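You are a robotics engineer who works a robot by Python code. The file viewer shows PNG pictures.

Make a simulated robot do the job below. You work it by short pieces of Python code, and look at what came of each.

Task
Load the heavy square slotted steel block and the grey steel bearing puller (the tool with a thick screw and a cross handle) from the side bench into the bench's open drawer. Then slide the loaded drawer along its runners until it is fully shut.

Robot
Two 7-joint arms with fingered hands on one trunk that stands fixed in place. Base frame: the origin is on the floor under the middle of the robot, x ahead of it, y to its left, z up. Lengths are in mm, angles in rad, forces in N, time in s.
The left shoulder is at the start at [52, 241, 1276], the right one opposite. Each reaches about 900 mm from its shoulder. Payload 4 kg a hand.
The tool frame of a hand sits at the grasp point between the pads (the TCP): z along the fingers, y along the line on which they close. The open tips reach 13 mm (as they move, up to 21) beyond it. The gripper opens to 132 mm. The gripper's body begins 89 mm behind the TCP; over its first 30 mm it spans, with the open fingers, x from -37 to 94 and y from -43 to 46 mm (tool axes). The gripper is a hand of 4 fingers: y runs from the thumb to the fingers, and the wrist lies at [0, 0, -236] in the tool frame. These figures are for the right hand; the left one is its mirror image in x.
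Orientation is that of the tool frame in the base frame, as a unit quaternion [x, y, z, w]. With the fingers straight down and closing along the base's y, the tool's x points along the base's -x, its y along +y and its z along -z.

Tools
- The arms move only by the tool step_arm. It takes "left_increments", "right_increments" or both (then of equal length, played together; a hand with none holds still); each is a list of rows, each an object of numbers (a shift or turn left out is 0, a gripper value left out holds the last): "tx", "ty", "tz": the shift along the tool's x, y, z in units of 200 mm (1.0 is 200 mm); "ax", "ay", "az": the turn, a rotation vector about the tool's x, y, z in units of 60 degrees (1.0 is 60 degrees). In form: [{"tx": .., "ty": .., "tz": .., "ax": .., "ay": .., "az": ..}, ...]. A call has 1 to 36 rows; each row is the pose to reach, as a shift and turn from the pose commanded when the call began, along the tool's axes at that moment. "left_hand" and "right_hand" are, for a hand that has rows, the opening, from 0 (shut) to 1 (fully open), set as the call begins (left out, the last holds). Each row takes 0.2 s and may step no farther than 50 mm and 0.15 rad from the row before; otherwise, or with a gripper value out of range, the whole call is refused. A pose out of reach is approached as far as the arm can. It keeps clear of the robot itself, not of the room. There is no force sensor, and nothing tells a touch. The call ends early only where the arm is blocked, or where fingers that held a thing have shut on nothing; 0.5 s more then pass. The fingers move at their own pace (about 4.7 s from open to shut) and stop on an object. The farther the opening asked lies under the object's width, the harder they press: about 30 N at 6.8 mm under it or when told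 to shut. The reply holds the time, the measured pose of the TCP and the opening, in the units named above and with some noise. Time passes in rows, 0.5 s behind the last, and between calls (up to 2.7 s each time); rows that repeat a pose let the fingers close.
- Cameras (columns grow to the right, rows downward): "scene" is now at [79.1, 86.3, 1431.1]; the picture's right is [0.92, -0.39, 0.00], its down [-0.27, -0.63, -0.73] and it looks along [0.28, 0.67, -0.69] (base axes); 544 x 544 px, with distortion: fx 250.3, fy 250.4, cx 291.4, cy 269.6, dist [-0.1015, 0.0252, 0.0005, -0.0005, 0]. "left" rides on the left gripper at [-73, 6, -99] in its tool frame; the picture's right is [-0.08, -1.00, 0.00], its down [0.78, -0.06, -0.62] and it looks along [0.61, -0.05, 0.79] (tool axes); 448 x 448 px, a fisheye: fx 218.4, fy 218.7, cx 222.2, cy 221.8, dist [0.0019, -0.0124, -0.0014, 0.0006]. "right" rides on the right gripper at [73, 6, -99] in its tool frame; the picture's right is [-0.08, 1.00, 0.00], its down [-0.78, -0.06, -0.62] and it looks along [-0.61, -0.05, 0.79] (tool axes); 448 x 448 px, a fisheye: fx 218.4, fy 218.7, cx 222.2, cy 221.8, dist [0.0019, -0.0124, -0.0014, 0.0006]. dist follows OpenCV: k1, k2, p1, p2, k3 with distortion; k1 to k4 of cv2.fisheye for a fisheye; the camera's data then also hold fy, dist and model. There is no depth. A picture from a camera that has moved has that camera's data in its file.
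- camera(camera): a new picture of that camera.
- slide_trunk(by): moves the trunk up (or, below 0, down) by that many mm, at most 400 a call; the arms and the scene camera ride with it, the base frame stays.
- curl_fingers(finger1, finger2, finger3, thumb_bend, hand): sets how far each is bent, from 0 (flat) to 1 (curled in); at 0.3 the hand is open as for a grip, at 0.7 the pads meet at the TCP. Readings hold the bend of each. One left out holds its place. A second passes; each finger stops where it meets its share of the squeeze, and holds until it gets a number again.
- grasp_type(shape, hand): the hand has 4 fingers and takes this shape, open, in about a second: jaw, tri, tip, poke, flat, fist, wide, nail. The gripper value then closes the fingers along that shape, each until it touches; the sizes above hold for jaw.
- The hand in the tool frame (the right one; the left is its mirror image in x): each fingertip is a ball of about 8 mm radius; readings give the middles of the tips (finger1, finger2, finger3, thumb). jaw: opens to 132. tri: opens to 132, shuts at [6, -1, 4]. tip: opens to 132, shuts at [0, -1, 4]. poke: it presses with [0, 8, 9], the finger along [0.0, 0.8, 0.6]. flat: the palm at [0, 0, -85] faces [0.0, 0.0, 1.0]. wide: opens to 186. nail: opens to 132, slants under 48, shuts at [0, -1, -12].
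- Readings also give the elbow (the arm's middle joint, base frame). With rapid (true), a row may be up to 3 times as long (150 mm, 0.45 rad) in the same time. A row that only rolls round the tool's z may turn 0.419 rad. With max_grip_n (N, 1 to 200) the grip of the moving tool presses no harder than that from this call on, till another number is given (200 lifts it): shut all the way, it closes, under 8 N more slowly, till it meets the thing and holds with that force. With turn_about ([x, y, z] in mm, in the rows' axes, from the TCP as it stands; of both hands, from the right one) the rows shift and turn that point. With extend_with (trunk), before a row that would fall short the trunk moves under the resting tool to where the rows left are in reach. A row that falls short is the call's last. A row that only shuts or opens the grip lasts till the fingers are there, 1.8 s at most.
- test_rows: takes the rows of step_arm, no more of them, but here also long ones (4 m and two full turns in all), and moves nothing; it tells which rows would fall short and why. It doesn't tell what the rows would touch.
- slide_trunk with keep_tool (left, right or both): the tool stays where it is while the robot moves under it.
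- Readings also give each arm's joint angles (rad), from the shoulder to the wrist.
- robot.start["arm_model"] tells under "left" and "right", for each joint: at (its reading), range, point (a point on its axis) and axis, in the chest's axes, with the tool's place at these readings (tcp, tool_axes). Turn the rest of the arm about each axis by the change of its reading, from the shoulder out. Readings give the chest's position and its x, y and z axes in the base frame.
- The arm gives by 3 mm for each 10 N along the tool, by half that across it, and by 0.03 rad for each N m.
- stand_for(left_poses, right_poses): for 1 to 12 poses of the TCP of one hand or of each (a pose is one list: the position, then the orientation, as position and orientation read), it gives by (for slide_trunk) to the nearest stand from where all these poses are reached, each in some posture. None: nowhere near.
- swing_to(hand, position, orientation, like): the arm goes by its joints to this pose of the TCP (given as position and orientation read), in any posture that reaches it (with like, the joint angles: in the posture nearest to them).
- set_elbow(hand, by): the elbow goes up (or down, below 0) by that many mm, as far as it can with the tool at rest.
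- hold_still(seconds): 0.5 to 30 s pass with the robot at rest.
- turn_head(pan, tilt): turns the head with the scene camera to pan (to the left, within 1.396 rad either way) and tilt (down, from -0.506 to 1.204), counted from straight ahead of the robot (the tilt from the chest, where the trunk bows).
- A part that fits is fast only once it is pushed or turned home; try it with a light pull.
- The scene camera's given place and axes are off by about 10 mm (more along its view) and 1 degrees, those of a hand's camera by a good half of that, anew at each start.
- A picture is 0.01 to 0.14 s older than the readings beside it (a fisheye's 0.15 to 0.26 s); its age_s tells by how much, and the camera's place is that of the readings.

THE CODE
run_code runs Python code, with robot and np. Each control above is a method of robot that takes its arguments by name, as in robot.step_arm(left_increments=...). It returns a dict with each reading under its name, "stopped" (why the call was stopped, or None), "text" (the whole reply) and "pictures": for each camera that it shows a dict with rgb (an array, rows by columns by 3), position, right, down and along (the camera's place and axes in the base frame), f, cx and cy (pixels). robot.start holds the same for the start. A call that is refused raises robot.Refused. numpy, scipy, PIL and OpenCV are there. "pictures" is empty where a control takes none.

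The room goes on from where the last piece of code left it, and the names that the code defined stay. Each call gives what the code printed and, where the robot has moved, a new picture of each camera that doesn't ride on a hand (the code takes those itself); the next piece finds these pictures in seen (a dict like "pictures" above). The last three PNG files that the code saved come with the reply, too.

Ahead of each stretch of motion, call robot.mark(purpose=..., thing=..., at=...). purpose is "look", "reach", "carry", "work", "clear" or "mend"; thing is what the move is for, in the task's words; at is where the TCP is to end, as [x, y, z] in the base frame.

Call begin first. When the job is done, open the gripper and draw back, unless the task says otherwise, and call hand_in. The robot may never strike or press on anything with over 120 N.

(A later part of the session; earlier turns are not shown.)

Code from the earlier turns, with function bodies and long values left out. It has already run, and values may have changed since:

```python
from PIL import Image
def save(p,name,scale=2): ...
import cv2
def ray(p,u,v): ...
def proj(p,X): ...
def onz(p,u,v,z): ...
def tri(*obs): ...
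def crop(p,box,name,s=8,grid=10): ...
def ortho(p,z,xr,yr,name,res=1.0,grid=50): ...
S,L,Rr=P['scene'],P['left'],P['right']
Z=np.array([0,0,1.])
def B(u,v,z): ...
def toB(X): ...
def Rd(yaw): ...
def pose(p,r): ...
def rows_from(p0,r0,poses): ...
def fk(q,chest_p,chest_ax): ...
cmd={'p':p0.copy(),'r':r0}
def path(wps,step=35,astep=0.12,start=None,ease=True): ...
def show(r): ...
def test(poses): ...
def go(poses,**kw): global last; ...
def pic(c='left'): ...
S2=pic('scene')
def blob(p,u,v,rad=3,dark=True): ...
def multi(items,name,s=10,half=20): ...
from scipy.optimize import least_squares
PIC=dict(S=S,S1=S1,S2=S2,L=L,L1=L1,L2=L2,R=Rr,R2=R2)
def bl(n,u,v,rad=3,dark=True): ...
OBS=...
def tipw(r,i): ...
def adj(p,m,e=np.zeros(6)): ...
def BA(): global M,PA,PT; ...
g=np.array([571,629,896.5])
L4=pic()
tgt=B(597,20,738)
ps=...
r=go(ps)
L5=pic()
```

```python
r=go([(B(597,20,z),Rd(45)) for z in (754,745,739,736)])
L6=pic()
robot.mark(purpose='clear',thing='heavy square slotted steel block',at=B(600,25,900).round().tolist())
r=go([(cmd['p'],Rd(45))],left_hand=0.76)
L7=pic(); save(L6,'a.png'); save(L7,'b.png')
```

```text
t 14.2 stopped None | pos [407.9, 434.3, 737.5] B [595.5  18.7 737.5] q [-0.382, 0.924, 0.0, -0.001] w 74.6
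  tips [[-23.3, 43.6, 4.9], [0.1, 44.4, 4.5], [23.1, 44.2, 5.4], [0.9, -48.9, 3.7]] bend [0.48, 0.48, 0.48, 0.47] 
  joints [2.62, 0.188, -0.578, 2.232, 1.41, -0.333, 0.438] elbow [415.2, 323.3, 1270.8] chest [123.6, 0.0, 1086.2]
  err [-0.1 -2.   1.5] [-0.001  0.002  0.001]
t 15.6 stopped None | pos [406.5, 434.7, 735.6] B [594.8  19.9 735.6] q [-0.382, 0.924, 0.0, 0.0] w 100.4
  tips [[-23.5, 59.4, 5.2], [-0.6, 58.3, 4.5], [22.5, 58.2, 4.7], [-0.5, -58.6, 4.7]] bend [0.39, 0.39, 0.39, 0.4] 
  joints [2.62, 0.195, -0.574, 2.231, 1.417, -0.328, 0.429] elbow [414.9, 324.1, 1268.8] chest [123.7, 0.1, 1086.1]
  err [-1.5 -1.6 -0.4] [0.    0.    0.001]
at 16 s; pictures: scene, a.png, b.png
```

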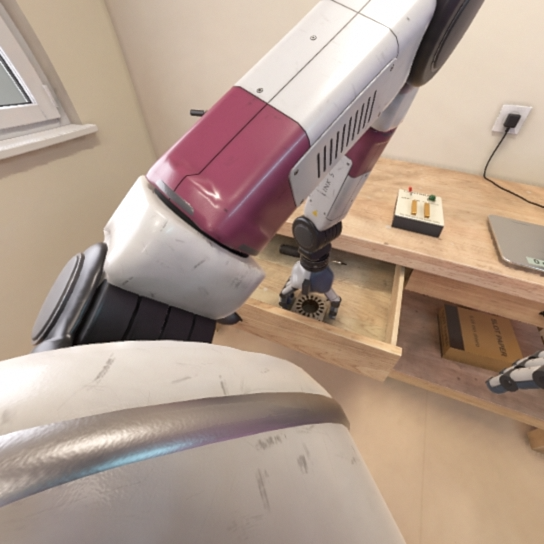

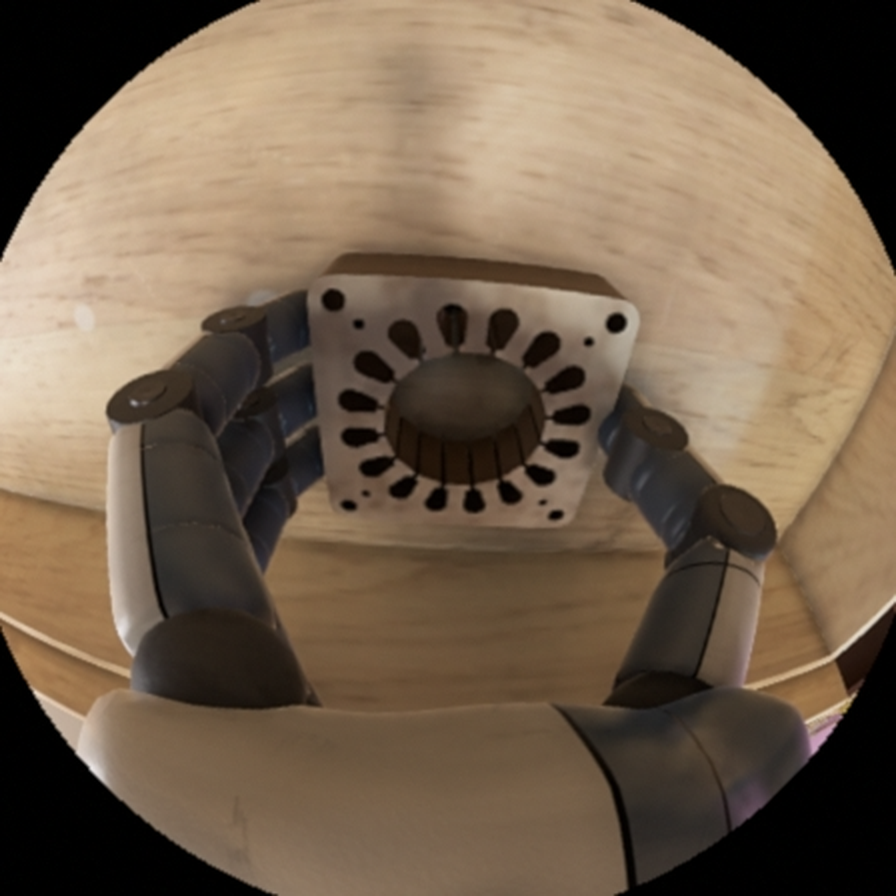

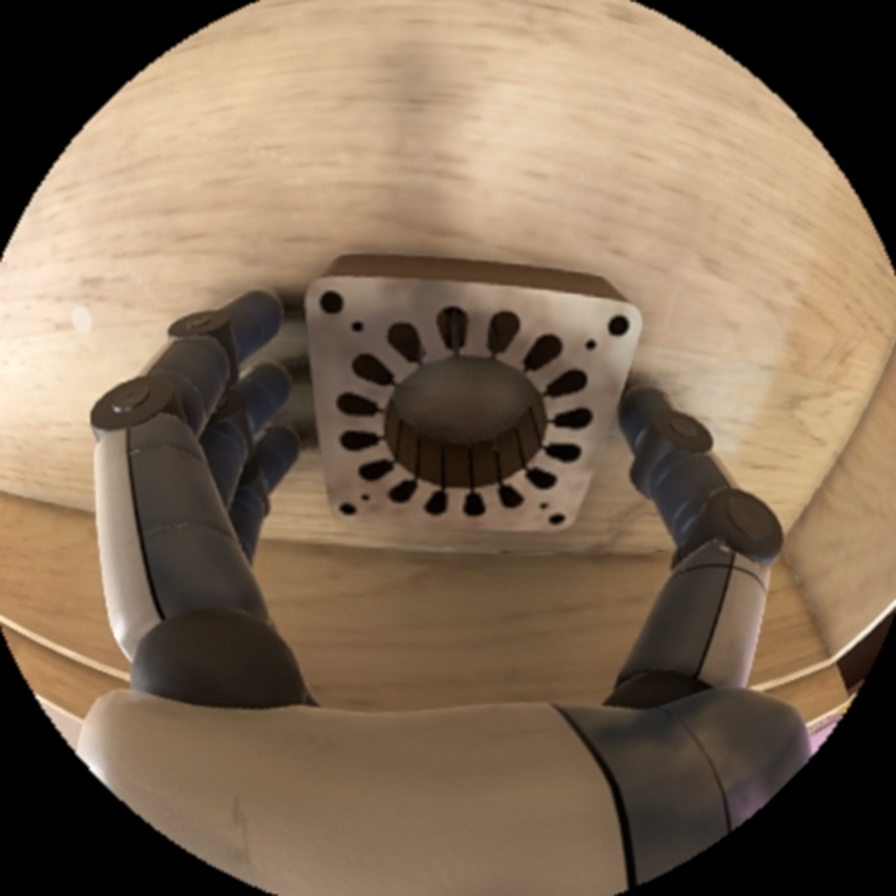

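```python
def T(*obs): return tri(*[(PA[n],u,v) for n,u,v in obs])
PA['L4']=adj(L4,M['L'])
print('handle tip2',T(('L',111,80),('S2',280.5,208.5)))
print('face',T(('L2',81.5,135.5),('L1',144.3,100.5),('L3',35,206.5)))
print('screw end',T(('L',87.5,109.5),('L1',119.5,136),('S',299,246)))
print('tip',T(('L',90,120),('L1',114.5,143.5)))
print('pin R',T(('L',101,74.5),('L1',151,133)))
print('pin L',T(('L',68,80),('L1',123,94.5),('L2',56.5,122),('L3',15,179)))
print('head c',T(('L',82,67.5),('S',318.5,238),('S2',285.5,192.5)))
crop(L4,(0,160,90,280),'a.png',8)
crop(S2,(250,175,305,220),'b.png',16,5)
crop(L,(40,50,120,130),'c.png',12,5)
```

```text
handle tip2 (array([423.8, 675.5, 881.5]), [0.1, 0.1])
face (array([465.6, 725.5, 903.4]), [0.8, 0.4, 0.4])
screw end (array([377.9, 720.3, 893.3]), [1.6, 0.3, 2.0])
tip (array([356.6, 719.8, 891.6]), [0.4, 0.4])
pin R (array([435.6, 676.2, 915.7]), [0.4, 0.4])
pin L (array([441.1, 769.2, 881.8]), [1.4, 1.1, 0.6, 2.2])
head c (array([457.3, 722. , 902.6]), [0.3, 0.5, 0.6])
at 16 s; pictures: a.png, b.png, c.png
```

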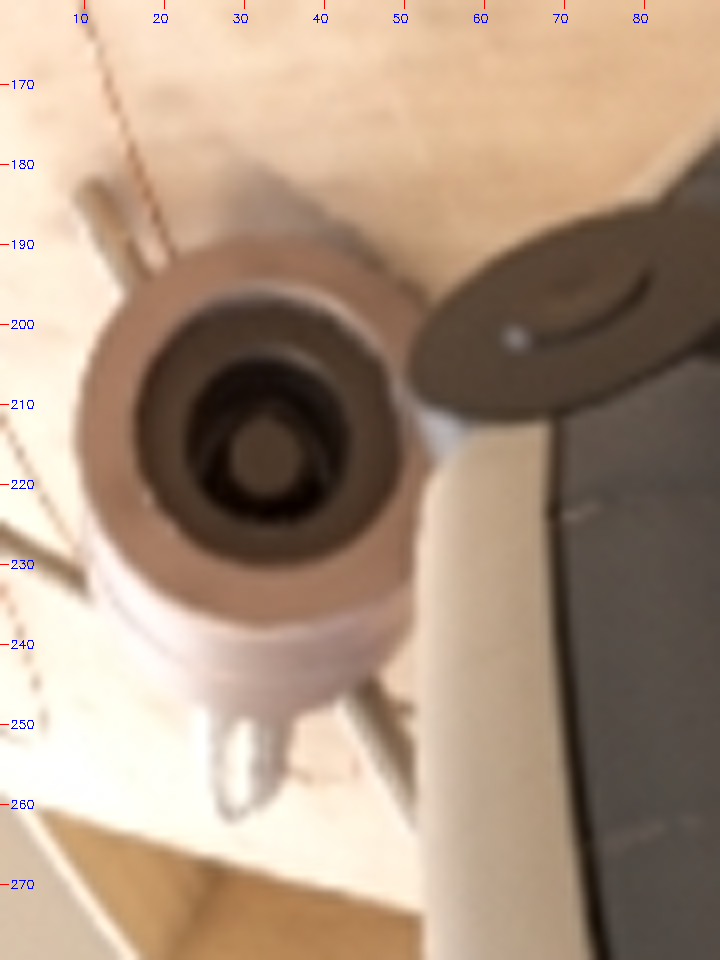

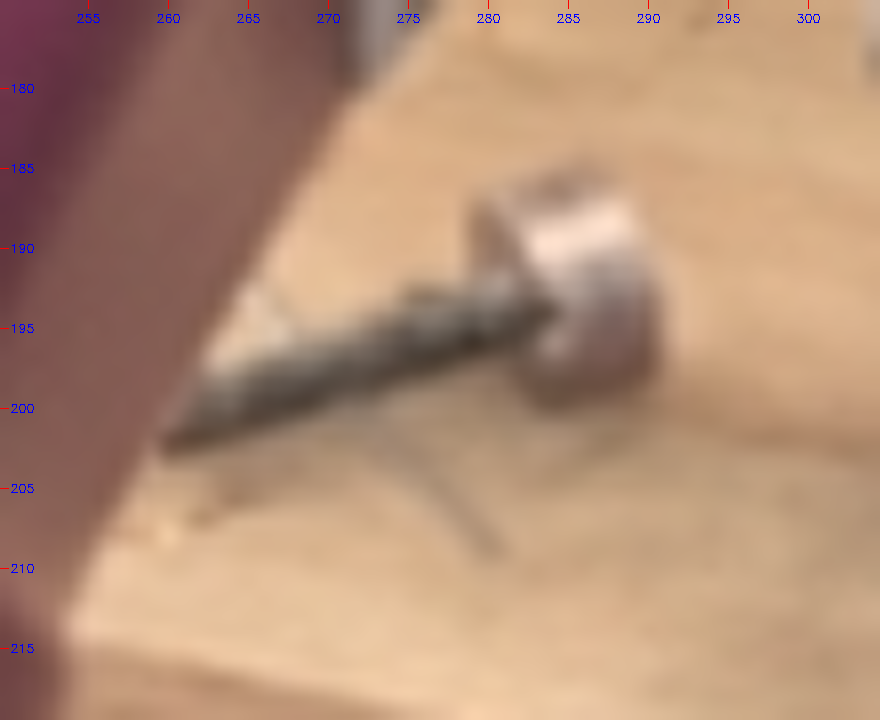

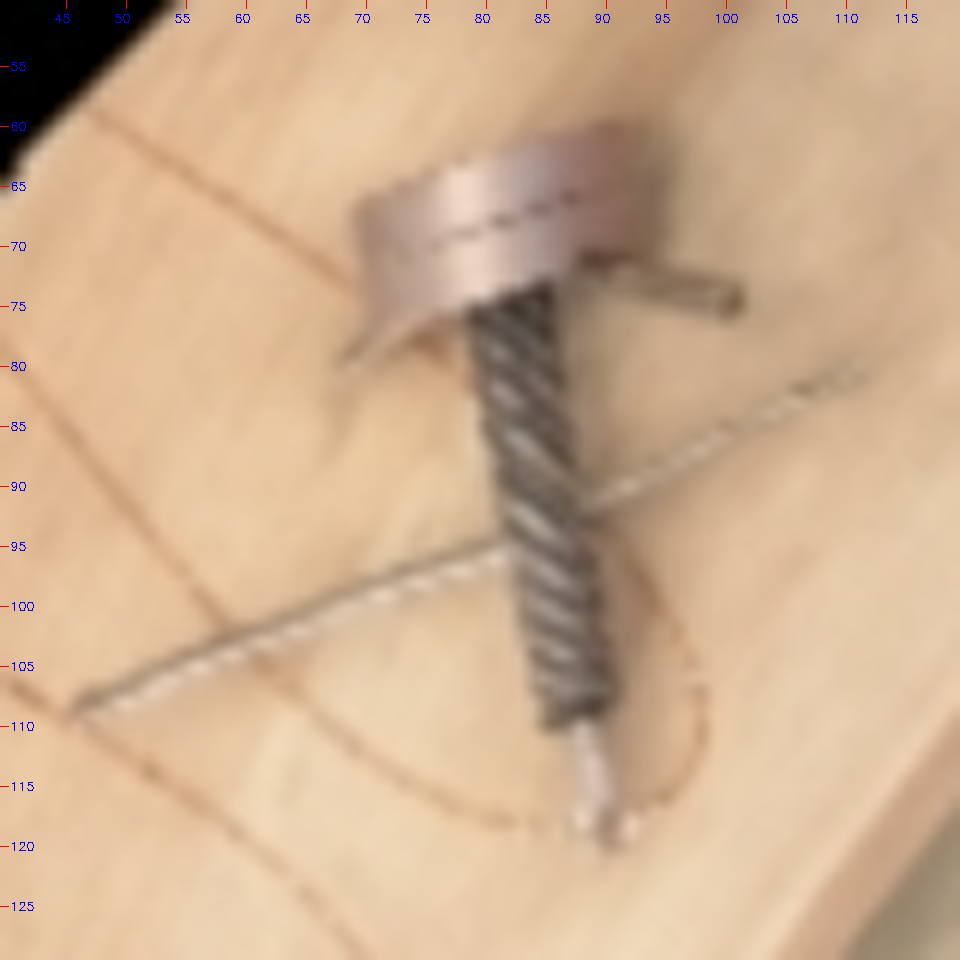

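```python
cmd['p']=cmd['p']+np.array([-0.6,-0.8,0])
robot.mark(purpose='reach',thing='grey steel bearing puller',at=[453,724,905])
ps=path([(B(596,20,790),Rd(45)),(B(604,45,890),Rd(42)),(B(700,115,965),Rd(24)),([450,722,980],Rd(3))],step=34)
test(ps)
r=go(ps)
r=robot.grasp_type(shape='tip',hand='left'); show(r)
L8=pic(); S8=pic('scene'); save(L8,'a.png')
ortho(adj(L8,M['L']),902,(330,530),(630,830),'b.png',0.25,20)
```

```text
18 every row is in reach
left fingertips at the last pose, as now bent (base frame): [[470.0, 782.0, 974.0], [447.0, 781.0, 974.0], [424.0, 779.0, 974.0], [453.0, 663.0, 975.0]]
t 19.5 stopped None | pos [450.9, 721.5, 978.5] B [829.  191.3 978.5] q [-0.026, 1.0, 0.001, -0.002] w 100.6
  tips [[-23.5, 59.4, 5.2], [-0.6, 58.3, 4.5], [23.0, 58.4, 4.8], [-0.5, -58.6, 4.7]] bend [0.39, 0.39, 0.39, 0.4] 
  joints [2.649, 0.454, -1.236, 1.152, 0.688, -1.332, 0.244] elbow [370.9, 416.0, 1265.1] chest [123.5, 0.2, 1086.4]
  err [ 0.9 -0.5 -1.5] [-0.002  0.004  0.   ]
t 20.4 stopped None | pos [450.8, 721.2, 978.7] B [828.7 191.2 978.7] q [-0.026, 1.0, 0.002, -0.001] w 130.3
  tips [[-23.5, 100.4, -11.4], [0.4, 74.6, 5.2], [22.9, 96.1, -6.6], [0.3, -74.1, 4.2]] bend [0.03, 0.3, 0.06, 0.31] 
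  joints [2.651, 0.45, -1.236, 1.157, 0.689, -1.328, 0.244] elbow [371.8, 416.5, 1265.8] chest [123.4, 0.1, 1086.4]
at 20 s; pictures: scene, a.png, b.png
```

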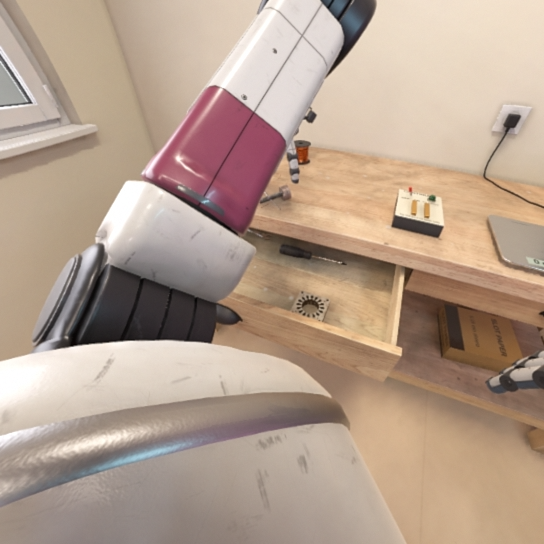

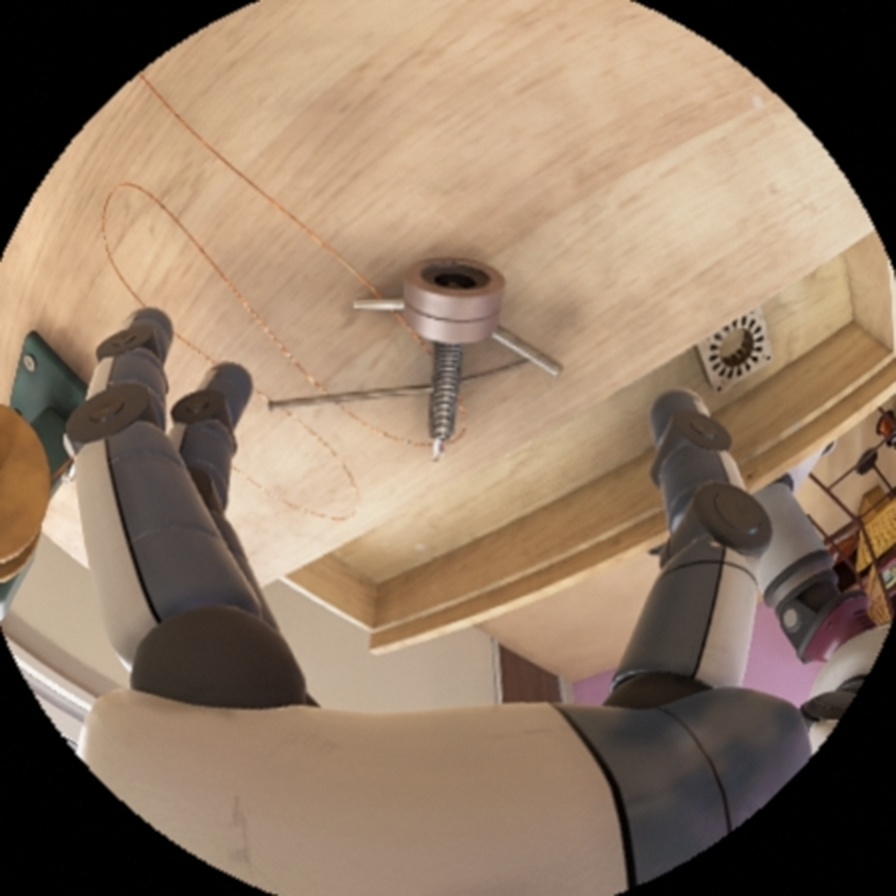

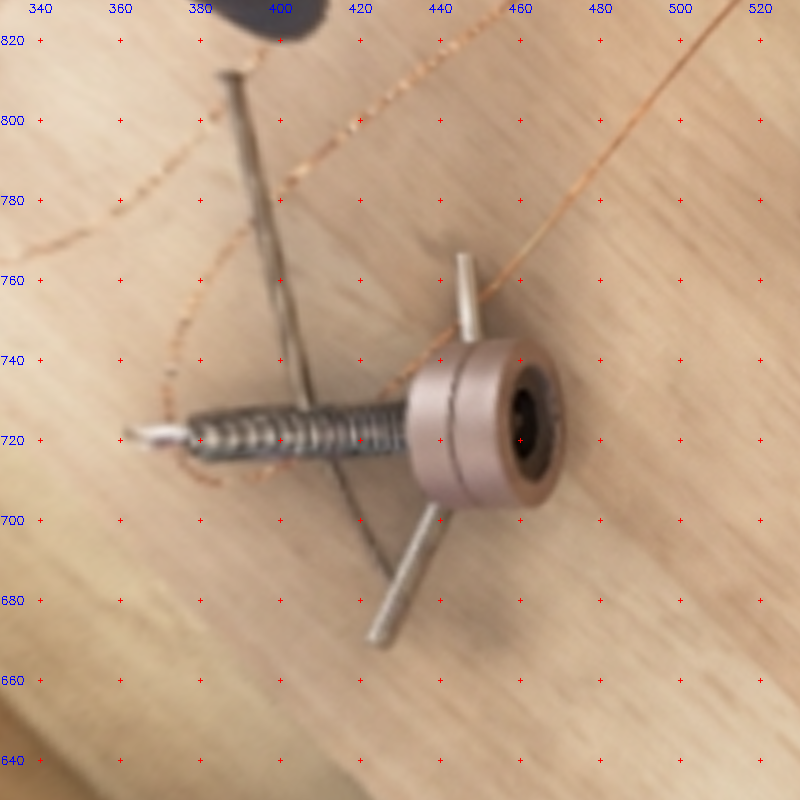

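```python
PIC['L8']=L8
OBS['hT'].append(('L8',135,202.3)); OBS['s2'].append(bl('L8',378.5,50.5,5,False))
OBS['pinR']=[('L',101,74.5),('L1',151,133),('L8',279,185.3)]
OBS['pinL']=[('L1',123,94.5),('L2',56.5,122),('L3',15,179),('L8',177,152)]
BA()
crop(L8,(170,115,290,240),'a.png',8,5)
crop(L8,(120,180,180,225),'b.png',12,5)
```

```text
cost 185.0948937352378 145
S [-0.0059  0.0051 -0.0061] [-1.3 -9.3 -0.2]
L [-0.0047 -0.0021  0.0029] [-4.5  7.2 -1.1]
R [-0.0034  0.0078 -0.0038] [-0.9  3.2 17.7]
hA [571.  678.7 900.8] [883.7  76.1 900.8] sd [1.2 1.4 1.4] [0.1, 0.3, 0.1, 0.3, 0.2, 0.1]
hB [619.8 629.9 900.8] [883.7   7.1 900.8] sd [1.2 1.5 1.4] [0.1, 0.2, 0.1, 0.1, 0.3, 0.1, 0.1, 0.1]
hC [571.  581.5 900.9] [814.9   7.4 900.9] sd [1.3 1.5 1.4] [0.1, 0.0, 0.1, 0.2, 0.2, 0.1]
hD [522.6 630.1 900.9] [815.1  76.  900.9] sd [1.3 1.4 1.4] [0.0, 0.2, 0.2, 0.4, 0.3, 0.2, 0.2]
s1 [701.7 647.2 879.3] [953.8 -38.6 879.3] sd [1.4 1.6 1.6] [0.1, 0.1, 0.0]
s2 [651.6 493.3 879.1] [ 809.6 -112.   879.1] sd [1.4 1.8 1.6] [0.8, 0.5, 0.4, 1.0, 55.8]
knot [601.3 437.5 879.2] [ 734.5 -115.8  879.2] sd [1.6 1.7 1.6] [0.5, 0.1, 0.2]
cb [659.4 487.  879.6] [ 810.6 -121.9  879.6] sd [1.4 1.7 1.6] [0.4, 0.4, 0.5, 0.1, 0.3]
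ct [658.1 487.4 916.6] [ 810.  -120.7  916.6] sd [1.4 1.7 1.7] [0.1, 0.4, 0.1, 0.2]
red [763.3 555.  938.1] [ 932.2 -147.2  938.1] sd [1.6 1.9 2. ] [0.3, 0.2, 0.0]
f1 [379.7 492.6 719.5] [616.8  79.8 719.5] sd [1.4 1.6 1.8] [0.3, 0.7, 0.4, 0.1, 0.2]
f2 [325.1 548.4 719.6] [617.7 157.9 719.6] sd [1.5 1.6 1.8] [0.0, 0.2, 0.1, 0.1, 0.0]
dc [476.8 208.7 822.9] [ 484.7 -189.5  822.9] sd [1.9 1.8 1.9] [0.2, 0.2, 0.0, 0.1, 0.1, 0.5, 0.1]
dci [488.5 221.6 821.3] [ 502.1 -188.7  821.3] sd [1.9 1.9 2. ] [0.5, 0.2, 0.4, 0.3, 0.1]
db [474.9 206.9 710.7] [ 482.2 -189.5  710.7] sd [2.3 2.2 4.2] [0.1, 0.0, 0.0]
dwall [484.8 241.6 797. ] [ 513.6 -171.9  797. ] sd [1.8 2.  2.2] [0.0, 0.2, 0.4, 0.2]
hT [397.  806.9 911.7] [851.2 289.8 911.7] sd [1.8 1.6 2.3] [1.3, 0.3, 0.3, 0.3]
pinR [434.9 675.6 918.4] [785.2 170.2 918.4] sd [1.5 1.4 1.9] [0.2, 0.8, 0.2]
pinL [438.6 770.4 879.5] [854.9 234.6 879.5] sd [1.8 1.4 2.2] [0.3, 0.5, 0.9, 0.5]
at 20 s; pictures: a.png, b.png
```

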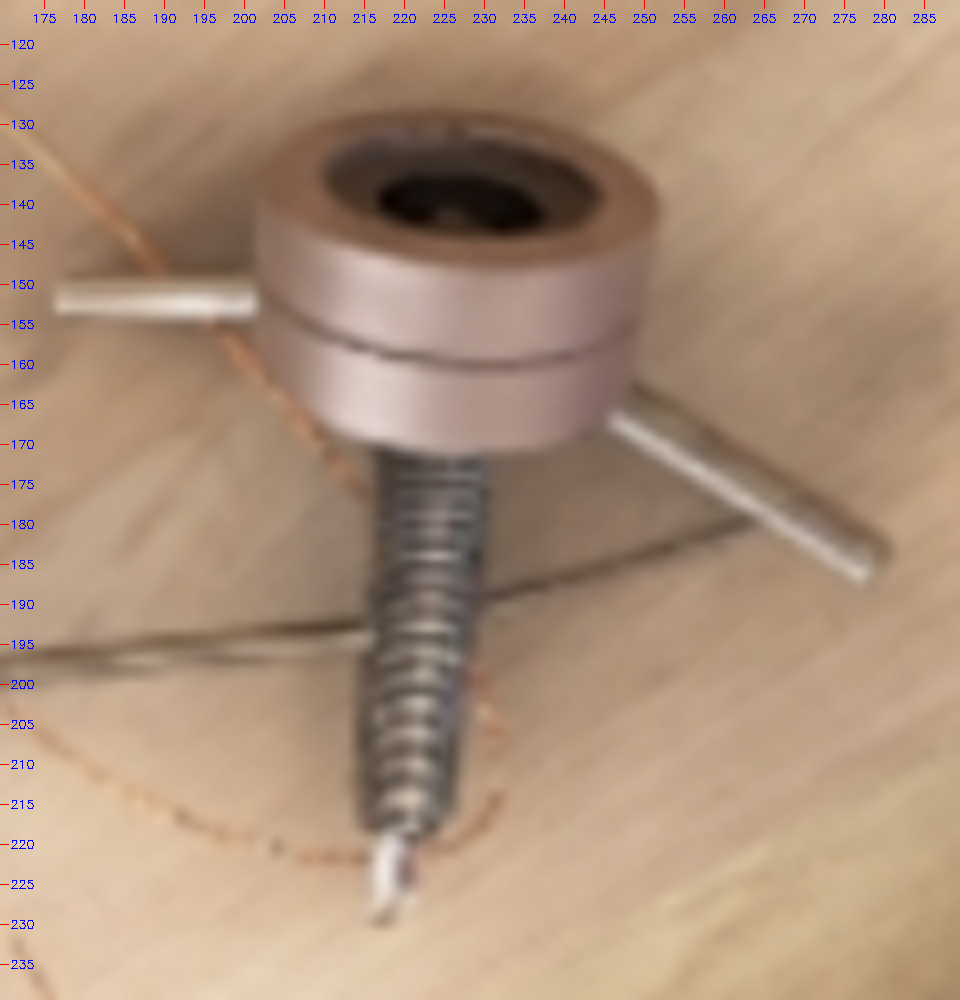

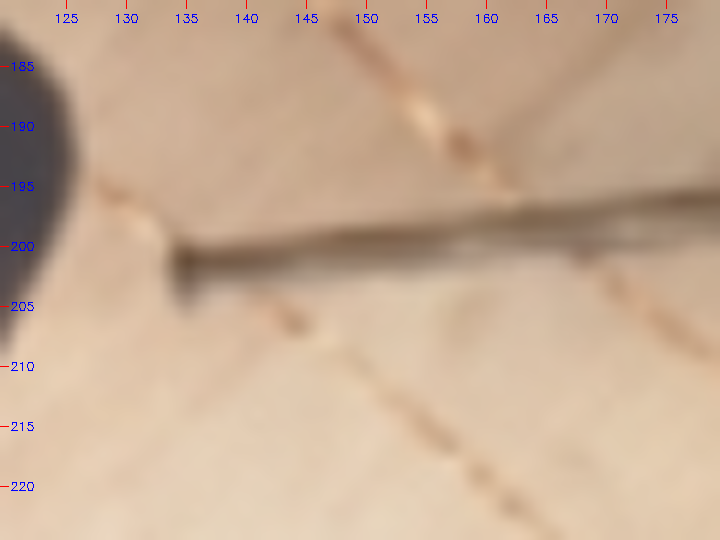

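```python
OBS['s1'].append(OBS['s2'].pop()); BA()
PA['L4']=adj(L4,M['L'])
face={'L8':[(201.5,137),(210,130),(225,128),(240,130.5),(252,140),(243,147),(230,147.8),(210,144)],
      'L4':[(9.3,212),(16,196),(32,189),(33,238),(18,232.5),(47,232)],
      'L2':[(62,132),(77,121),(100,138),(86,149.5),(69,143.5),(92,126.5)]}
back={'L8':[(226,171),(213,168),(240,169.5)],'L2':[(62,158),(70,162.5)]}
th=np.linspace(0,2*np.pi,1440)
def circ(c,yaw,pit,rad,off=0):
    a=np.array([np.cos(yaw)*np.cos(pit),np.sin(yaw)*np.cos(pit),np.sin(pit)]); e1=np.cross(Z,a); e1/=np.linalg.norm(e1); e2=np.cross(a,e1)
    return c-off*a+rad*(np.outer(np.cos(th),e1)+np.outer(np.sin(th),e2))
def res(x):
    o=[]
    for D,off in ((face,0),(back,x[6])):
        for n in D:
            uv=proj(PA[n],circ(x[:3],x[3],x[4],x[5],off)); c=uv.mean(0)
            for q in D[n]:
                d=np.linalg.norm(uv-q,axis=1); i=d.argmin(); o.append(d[i]*np.sign(np.linalg.norm(q-c)-np.linalg.norm(uv[i]-c)))
    return np.array(o)
s=least_squares(res,[465,725,903,.05,.1,21,22],diff_step=1e-3); print(s.x.round(3),s.fun.round(1))
hc=circ(s.x[:3],s.x[3],s.x[4],0,s.x[6]/2)[0]; print(hc)
```

```text
cost 363.6648010659127 145
S [-0.0059  0.0069 -0.0056] [-2.4 -9.4  0.2]
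L [-0.0056 -0.0044  0.0025] [-3.9  7.3 -0.6]
R [-0.0035  0.0067 -0.003 ] [-0.4  2.6 17.1]
hA [571.  677.7 901.3] [883.   75.5 901.3] sd [1.6 1.8 1.6] [0.1, 0.4, 0.1, 0.2, 0.2, 0.1]
hB [619.6 628.9 901.3] [882.8   6.6 901.3] sd [1.6 1.9 1.6] [0.2, 0.2, 0.1, 0.1, 0.3, 0.1, 0.1, 0.1]
hC [570.7 580.6 901.4] [814.1   7.  901.4] sd [1.6 1.9 1.6] [0.2, 0.1, 0.1, 0.2, 0.1, 0.1]
hD [522.4 629.2 901.4] [814.3  75.5 901.4] sd [1.6 1.7 1.6] [0.1, 0.3, 0.4, 0.4, 0.3, 0.2, 0.2]
s1 [701.  645.9 880.2] [952.4 -38.9 880.2] sd [1.7 2.1 1.8] [0.3, 0.2, 0.2, 75.0]
s2 [651.3 492.6 880.1] [ 808.8 -112.2  880.1] sd [1.8 2.1 1.8] [0.7, 0.5, 0.4, 1.5]
knot [600.7 436.9 880.1] [ 733.7 -115.8  880.1] sd [2.  2.1 1.8] [0.5, 0.2, 0.3]
cb [658.8 486.4 880.4] [ 809.8 -121.9  880.4] sd [1.8 2.1 1.8] [0.3, 0.4, 0.4, 0.1, 0.3]
ct [657.6 486.8 917.2] [ 809.2 -120.8  917.2] sd [1.8 2.1 1.9] [0.1, 0.4, 0.1, 0.2]
red [762.7 554.1 938.7] [ 931.2 -147.5  938.7] sd [2.  2.3 2.2] [0.3, 0.2, 0.0]
f1 [379.7 492.1 720.2] [616.5  79.5 720.2] sd [1.7 1.8 2. ] [0.3, 0.9, 0.3, 0.1, 0.2]
f2 [325.2 548.  720.2] [617.5 157.5 720.2] sd [1.7 1.9 2. ] [0.1, 0.3, 0.1, 0.1, 0.0]
dc [476.1 208.7 823.5] [ 484.2 -189.1  823.5] sd [2.2 1.9 2.2] [0.2, 0.1, 0.0, 0.1, 0.1, 0.4, 0.1]
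dci [487.8 221.5 821.9] [ 501.6 -188.3  821.9] sd [2.2 2.  2.2] [0.5, 0.2, 0.3, 0.3, 0.1]
db [474.3 206.9 711.6] [ 481.6 -189.1  711.6] sd [2.6 2.4 4.3] [0.0, 0.0, 0.0]
dwall [484.  241.1 796.9] [ 512.7 -171.8  796.9] sd [2.2 2.2 2.3] [0.1, 0.1, 0.2, 0.1]
hT [397.8 806.4 914.5] [851.5 289.  914.5] sd [2.  2.  2.3] [0.2, 0.5, 1.1, 7.9]
pinR [436.6 678.8 909.7] [788.7 171.3 909.7] sd [2.3 1.8 2.8] [0.7, 2.9, 6.2]
pinL [434.7 772.5 875.9] [853.6 238.9 875.9] sd [3.3 2.8 4.1] [1.2, 0.2, 1.3, 6.9]
[4.68450e+02 7.27033e+02 9.06130e+02 1.03000e-01 1.00000e-03 2.26910e+01
 1.82380e+01] [ 6.7  4.3  4.4  3.6 -2.1 -4.  -1.   2.7 -5.2 -5.3 -2.5  1.  -0.8 -0.4
 -1.2 -2.5 -0.6  3.1  2.4 -1.3 -0.4  1.3 -4.   1.8  2.5]
[459.37940083 726.09270266 906.12051702]
at 20 s; pictures: none, as the robot has not moved
```

```python
OBS['s1'].pop(); BA()
PA['L4']=adj(L4,M['L'])
th=np.linspace(0,2*np.pi,6000)
s=least_squares(res,[465,725,903,.05,.1,21,22],x_scale=[1,1,1,.03,.03,1,1]); print(s.x.round(3),s.fun.round(1))
hc=circ(s.x[:3],s.x[3],s.x[4],0,s.x[6]/2)[0]; print(hc)
```

```text
cost 43.24227515199179 143
S [-0.0059  0.0053 -0.006 ] [-1.1 -9.5  0.6]
L [-0.0059 -0.0045  0.001 ] [-3.9  6.2 -1. ]
R [-0.0031  0.0081 -0.0038] [-0.4  3.4 18.4]
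hA [571.6 679.  900.5] [884.3  76.  900.5] sd [1.2 1.4 1.4] [0.1, 0.3, 0.1, 0.2, 0.2, 0.1]
hB [620.4 630.3 900.5] [884.3   7.  900.5] sd [1.2 1.4 1.4] [0.1, 0.2, 0.1, 0.1, 0.3, 0.1, 0.1, 0.1]
hC [571.6 581.9 900.6] [815.6   7.3 900.6] sd [1.2 1.4 1.4] [0.2, 0.0, 0.2, 0.2, 0.2, 0.1]
hD [523.1 630.3 900.7] [815.6  75.8 900.7] sd [1.2 1.3 1.4] [0.1, 0.1, 0.2, 0.3, 0.3, 0.2, 0.2]
s1 [702.  647.6 879. ] [954.3 -38.5 879. ] sd [1.3 1.5 1.6] [0.1, 0.1, 0.0]
s2 [652.4 493.8 878.9] [ 810.5 -112.2  878.9] sd [1.3 1.7 1.6] [0.7, 0.4, 0.4, 1.4]
knot [601.8 438.  878.9] [ 735.3 -115.8  878.9] sd [1.5 1.7 1.6] [0.5, 0.1, 0.3]
cb [659.9 487.6 879.3] [ 811.4 -121.8  879.3] sd [1.3 1.6 1.6] [0.3, 0.4, 0.5, 0.1, 0.3]
ct [658.7 488.  916.2] [ 810.8 -120.7  916.2] sd [1.3 1.7 1.7] [0.1, 0.4, 0.1, 0.2]
red [763.7 555.6 937.7] [ 932.9 -147.2  937.7] sd [1.6 1.8 2. ] [0.3, 0.2, 0.1]
f1 [380.2 492.9 719.4] [617.4  79.7 719.4] sd [1.4 1.5 1.8] [0.2, 0.8, 0.4, 0.1, 0.2]
f2 [325.6 548.8 719.5] [618.3 157.9 719.5] sd [1.5 1.6 1.8] [0.1, 0.2, 0.1, 0.1, 0.0]
dc [477.4 209.3 822.4] [ 485.6 -189.5  822.4] sd [1.8 1.7 1.9] [0.2, 0.2, 0.1, 0.1, 0.1, 0.5, 0.0]
dci [489.1 222.2 820.8] [ 502.9 -188.7  820.8] sd [1.8 1.8 2. ] [0.5, 0.2, 0.4, 0.4, 0.1]
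db [475.5 207.5 710.2] [ 483.  -189.5  710.2] sd [2.2 2.2 4.2] [0.1, 0.0, 0.0]
dwall [485.3 242.  796.2] [ 514.3 -172.   796.2] sd [1.8 1.9 2.1] [0.0, 0.2, 0.3, 0.2]
hT [397.4 807.  911.8] [851.7 289.7 911.8] sd [1.8 1.6 2.3] [1.2, 0.3, 0.3, 0.3]
pinR [435.1 676.2 917.4] [785.8 170.5 917.4] sd [1.5 1.3 1.8] [0.4, 0.6, 0.3]
pinL [438.8 770.8 879.3] [855.3 234.8 879.3] sd [1.7 1.4 2.1] [0.2, 0.5, 0.7, 0.4]
[4.66690e+02 7.25892e+02 9.04582e+02 7.30000e-02 1.26000e-01 2.03930e+01
 2.04500e+01] [ 0.4 -0.   0.2  0.   0.4  0.6 -0.  -0.3 -0.1  0.   0.1  0.3  0.2 -1.
  0.  -0.3  0.4 -0.  -0.4 -0.4  0.3 -0.4  0.5 -0.2 -0.4]
[456.57291991 725.15238722 903.29790499]
at 20 s; pictures: none, as the robot has not moved
```

```python
g2=np.array([454.3,725.8,906.8])
robot.mark(purpose='reach',thing='grey steel bearing puller',at=g2.tolist())
r=go(path([(g2,Rd(4))],step=16),left_hand=0.46)
L9=pic(); S9=pic('scene'); save(L9,'a.png'); crop(S9,(245,150,325,225),'b.png',10)
```

```text
t 22.1 stopped None | pos [453.7, 725.9, 904.2] B [834.1 192.5 904.2] q [-0.035, 0.999, 0.0, -0.001] w 59.6
  tips [[-23.5, 101.8, -12.3], [-0.2, 34.2, 5.4], [23.0, 98.2, -7.0], [-0.8, -43.4, 3.8]] bend [0.01, 0.55, 0.05, 0.49] 
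  joints [2.555, 0.504, -1.136, 1.19, 0.724, -1.196, 0.244] elbow [383.6, 431.4, 1236.7] chest [123.4, 0.1, 1086.4]
  err [-0.6  0.1 -2.6] [-0.     0.002 -0.   ]
at 22 s; pictures: scene, a.png, b.png
```

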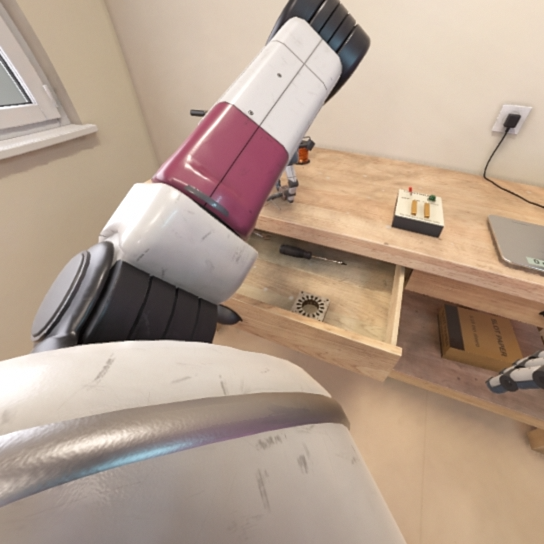

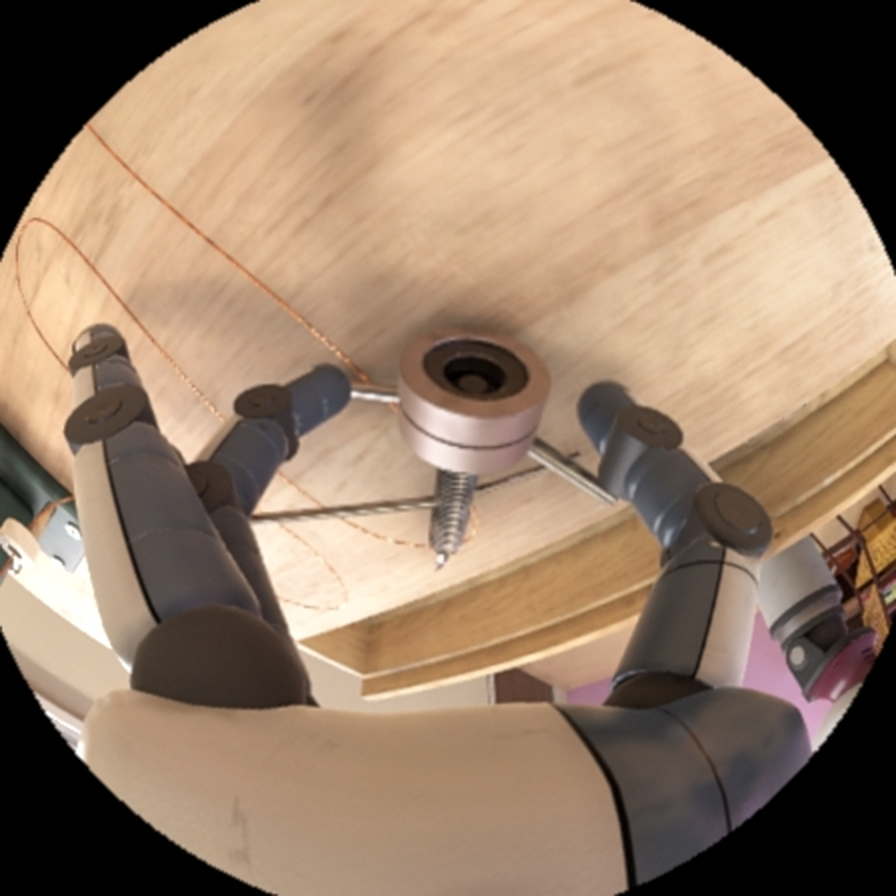

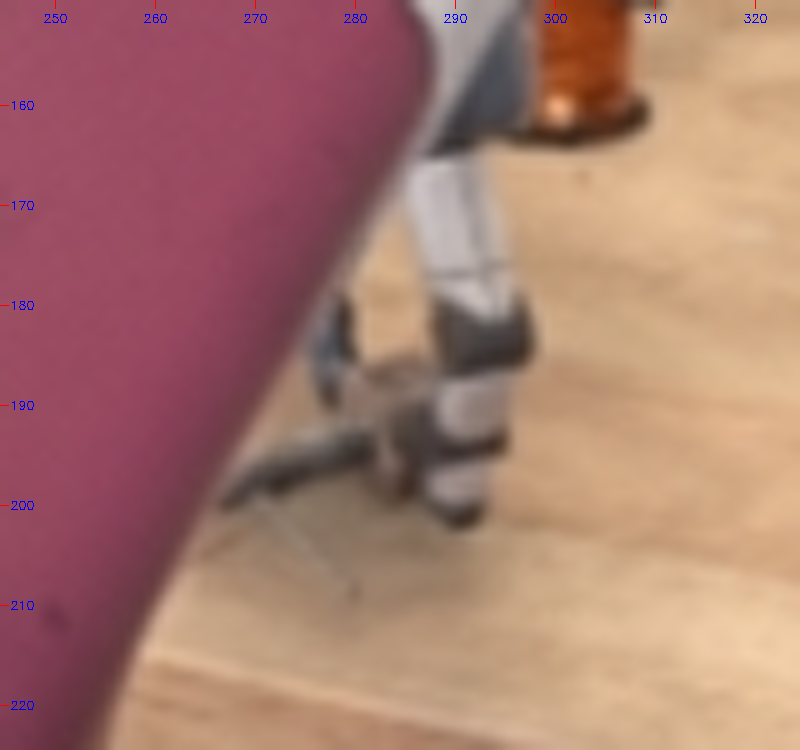

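```python
L9=pic(); A9=adj(L9,M['L'])
def overlay(A,box,s_,curves,pts,name):
    x0,y0,x1,y1=box; im=cv2.resize(A['rgb'][y0:y1,x0:x1],None,fx=s_,fy=s_,interpolation=cv2.INTER_CUBIC).copy()
    f=lambda X:((proj(A,X)-[x0,y0]+.5)*s_).round().astype(np.int32)
    for c in curves: cv2.polylines(im,[f(c)],False,(0,255,0),1)
    for p in pts: cv2.drawMarker(im,tuple(int(a) for a in f(p)[0]),(255,0,0),cv2.MARKER_CROSS,12,1)
    Image.fromarray(im).save(name)
x=s.x
overlay(A9,(110,140,350,300),5,[circ(x[:3],x[3],x[4],x[5],o)[::50] for o in (0,x[6])],[tipw(r,1),tipw(r,3),hc],'a.png')
```

```text
at 22 s; pictures: a.png
```

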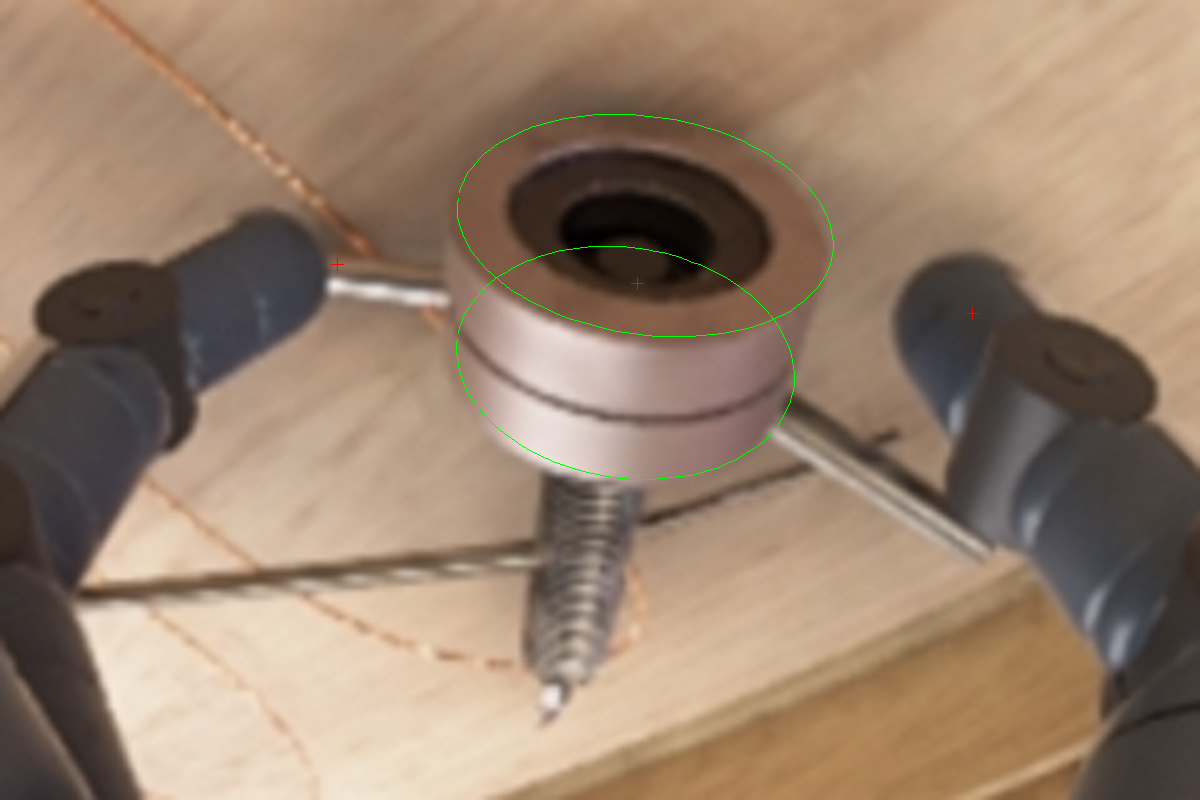

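```python
r=go([(cmd['p'],cmd['r'])],left_hand=0.0)
L10=pic(); A=adj(L10,M['L'])
overlay(A,(110,140,350,300),5,[circ(x[:3],x[3],x[4],x[5],o)[::50] for o in (0,x[6])],[tipw(r,1),tipw(r,3),hc],'a.png')
```

```text
t 24.0 stopped None | pos [454.0, 725.9, 904.2] B [834.3 192.3 904.2] q [-0.034, 0.999, 0.002, 0.0] w 37.0
  tips [[-22.7, 89.1, -1.6], [0.0, 22.5, 4.7], [22.9, 90.7, -3.1], [0.1, -30.0, 3.9]] bend [0.14, 0.62, 0.14, 0.57] 
  joints [2.557, 0.503, -1.136, 1.194, 0.726, -1.192, 0.243] elbow [384.8, 429.6, 1236.9] chest [123.5, 0.1, 1086.4]
  err [-0.3  0.1 -2.6] [-0.004 -0.     0.002]
at 24 s; pictures: scene, a.png
```

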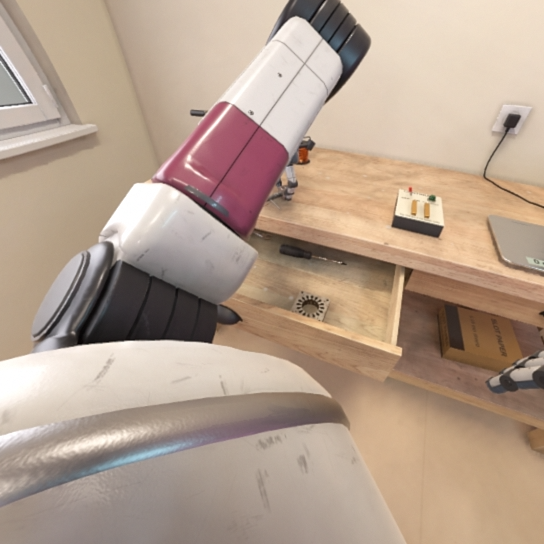

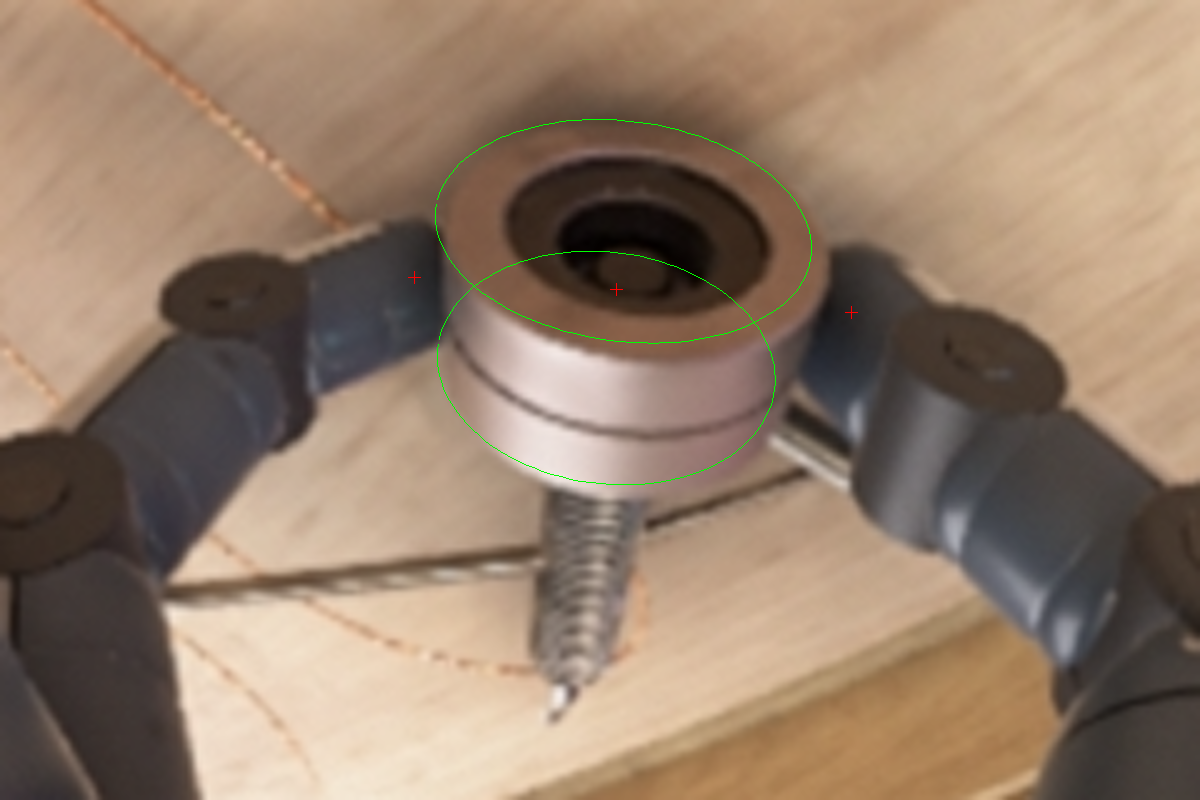

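```python
cmd['p']=cmd['p']+np.array([0,0,-2.3])
tg2=B(612,225,745)
robot.mark(purpose='carry',thing='grey steel bearing puller',at=tg2.round().tolist())
r=go(path([(cmd['p']+[0,0,20],Rd(4)),(B(826,193,950),Rd(4))],step=14))
L11=pic(); S11=pic('scene'); save(L11,'a.png'); crop(L11,(110,140,350,300),'b.png',5)
```

```text
t 25.5 stopped None | pos [446.9, 720.1, 951.1] B [825.2 193.2 951.1] q [-0.036, 0.999, 0.001, -0.001] w 36.3
  tips [[-23.2, 77.8, 4.2], [0.0, 22.5, 4.7], [23.4, 78.7, 3.7], [0.1, -30.0, 3.9]] bend [0.26, 0.62, 0.26, 0.57] 
  joints [2.623, 0.454, -1.211, 1.208, 0.712, -1.267, 0.236] elbow [377.3, 417.9, 1258.7] chest [123.3, 0.3, 1086.4]
  err [-0.7 -0.4  1.1] [-0.002  0.002 -0.002]
at 25 s; pictures: scene, a.png, b.png
```

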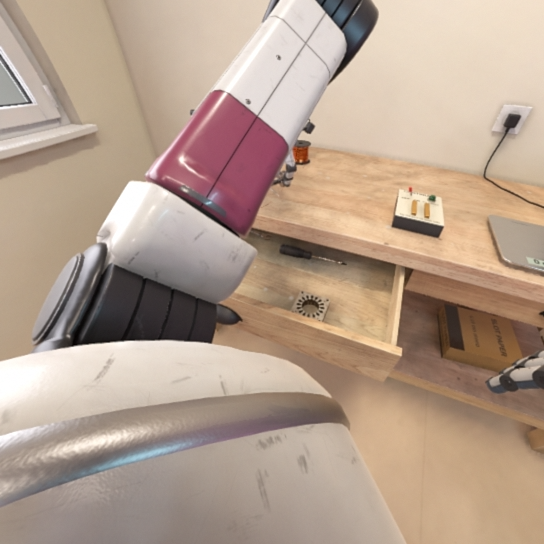

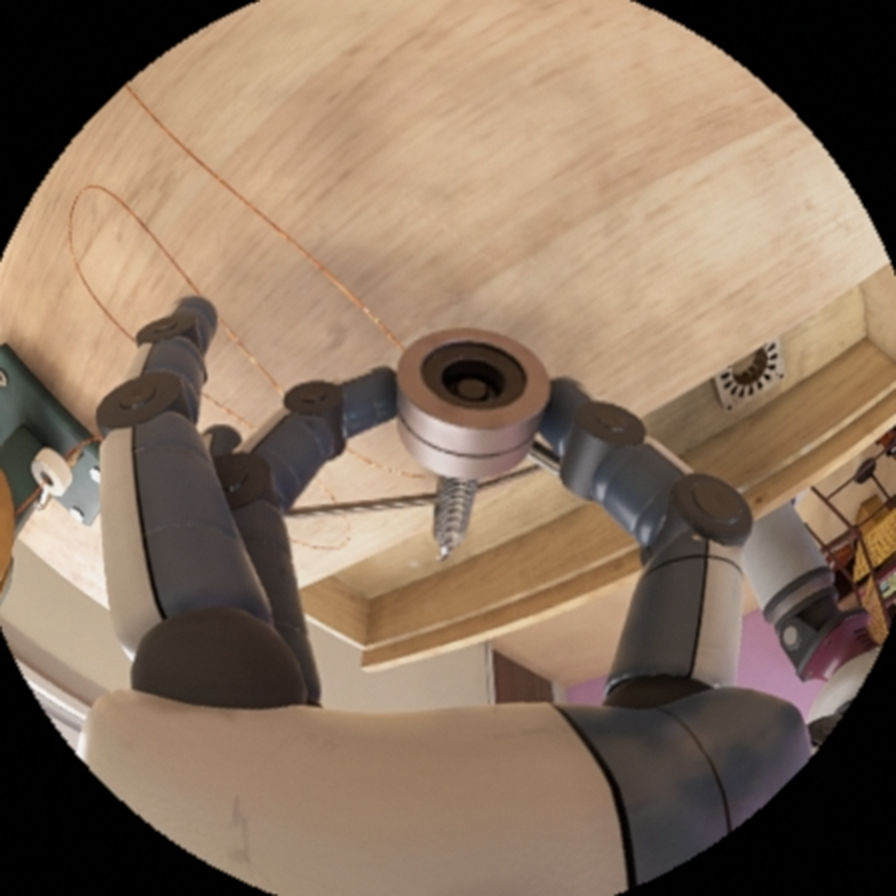

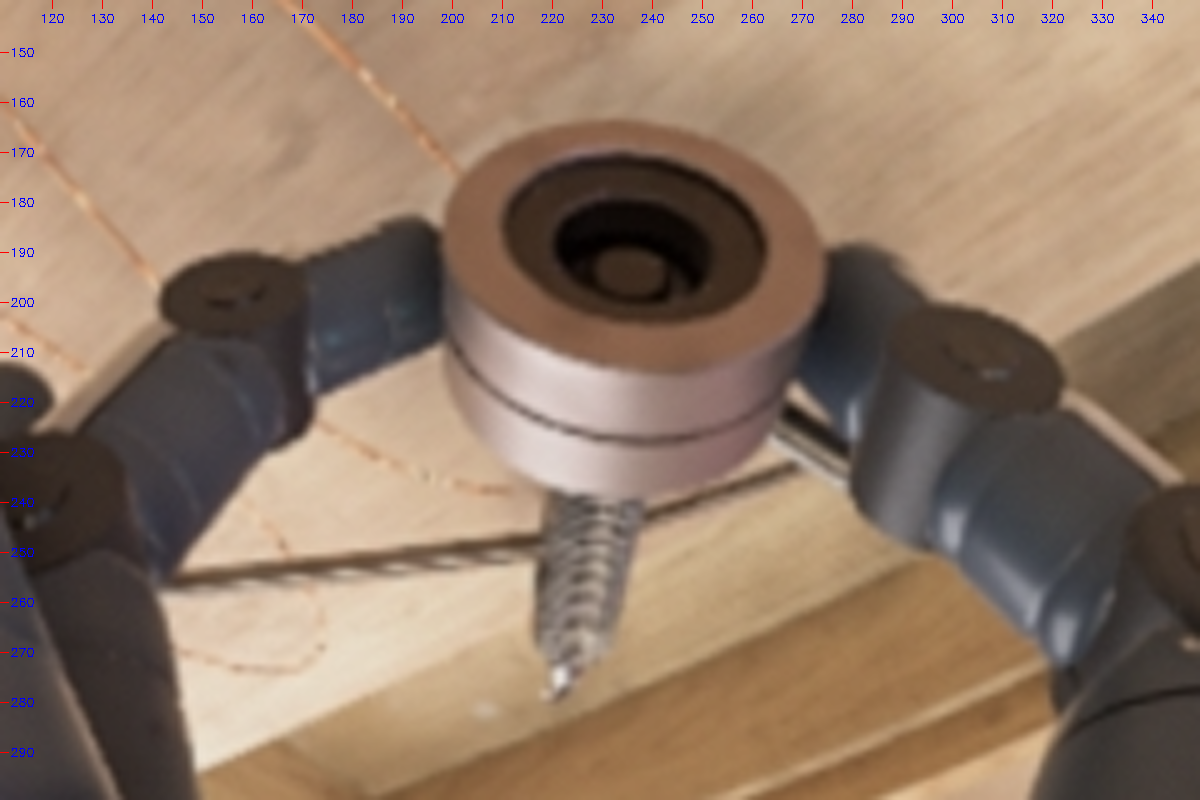

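```python
ps=path([(B(680,216,945),Rd(4)),(B(615,225,895),Rd(4)),(B(613,225,772),Rd(4))],step=26)
test(ps)
r=go(ps)
L12=pic(); S12=pic('scene'); save(L12,'a.png'); crop(L12,(110,140,350,300),'b.png',5)
```

```text
18 every row is in reach
left fingertips at the last pose, as now bent (base frame): [[292.0, 672.0, 769.0], [273.0, 614.0, 768.0], [246.0, 670.0, 769.0], [277.0, 562.0, 770.0]]
t 29.5 stopped None | pos [274.5, 592.9, 772.3] B [613.3 225.1 772.3] q [-0.035, 0.999, 0.0, -0.001] w 36.3
  tips [[-23.2, 77.8, 4.2], [0.0, 22.5, 4.7], [23.4, 78.7, 3.7], [0.1, -30.0, 3.9]] bend [0.26, 0.62, 0.26, 0.57] 
  joints [2.594, 0.452, -1.131, 2.1, 1.274, -0.681, -0.627] elbow [384.3, 415.7, 1249.3] chest [124.1, 0.4, 1085.8]
  err [0.1 0.3 0.3] [-0.     0.002 -0.   ]
at 29 s; pictures: scene, a.png, b.png
```

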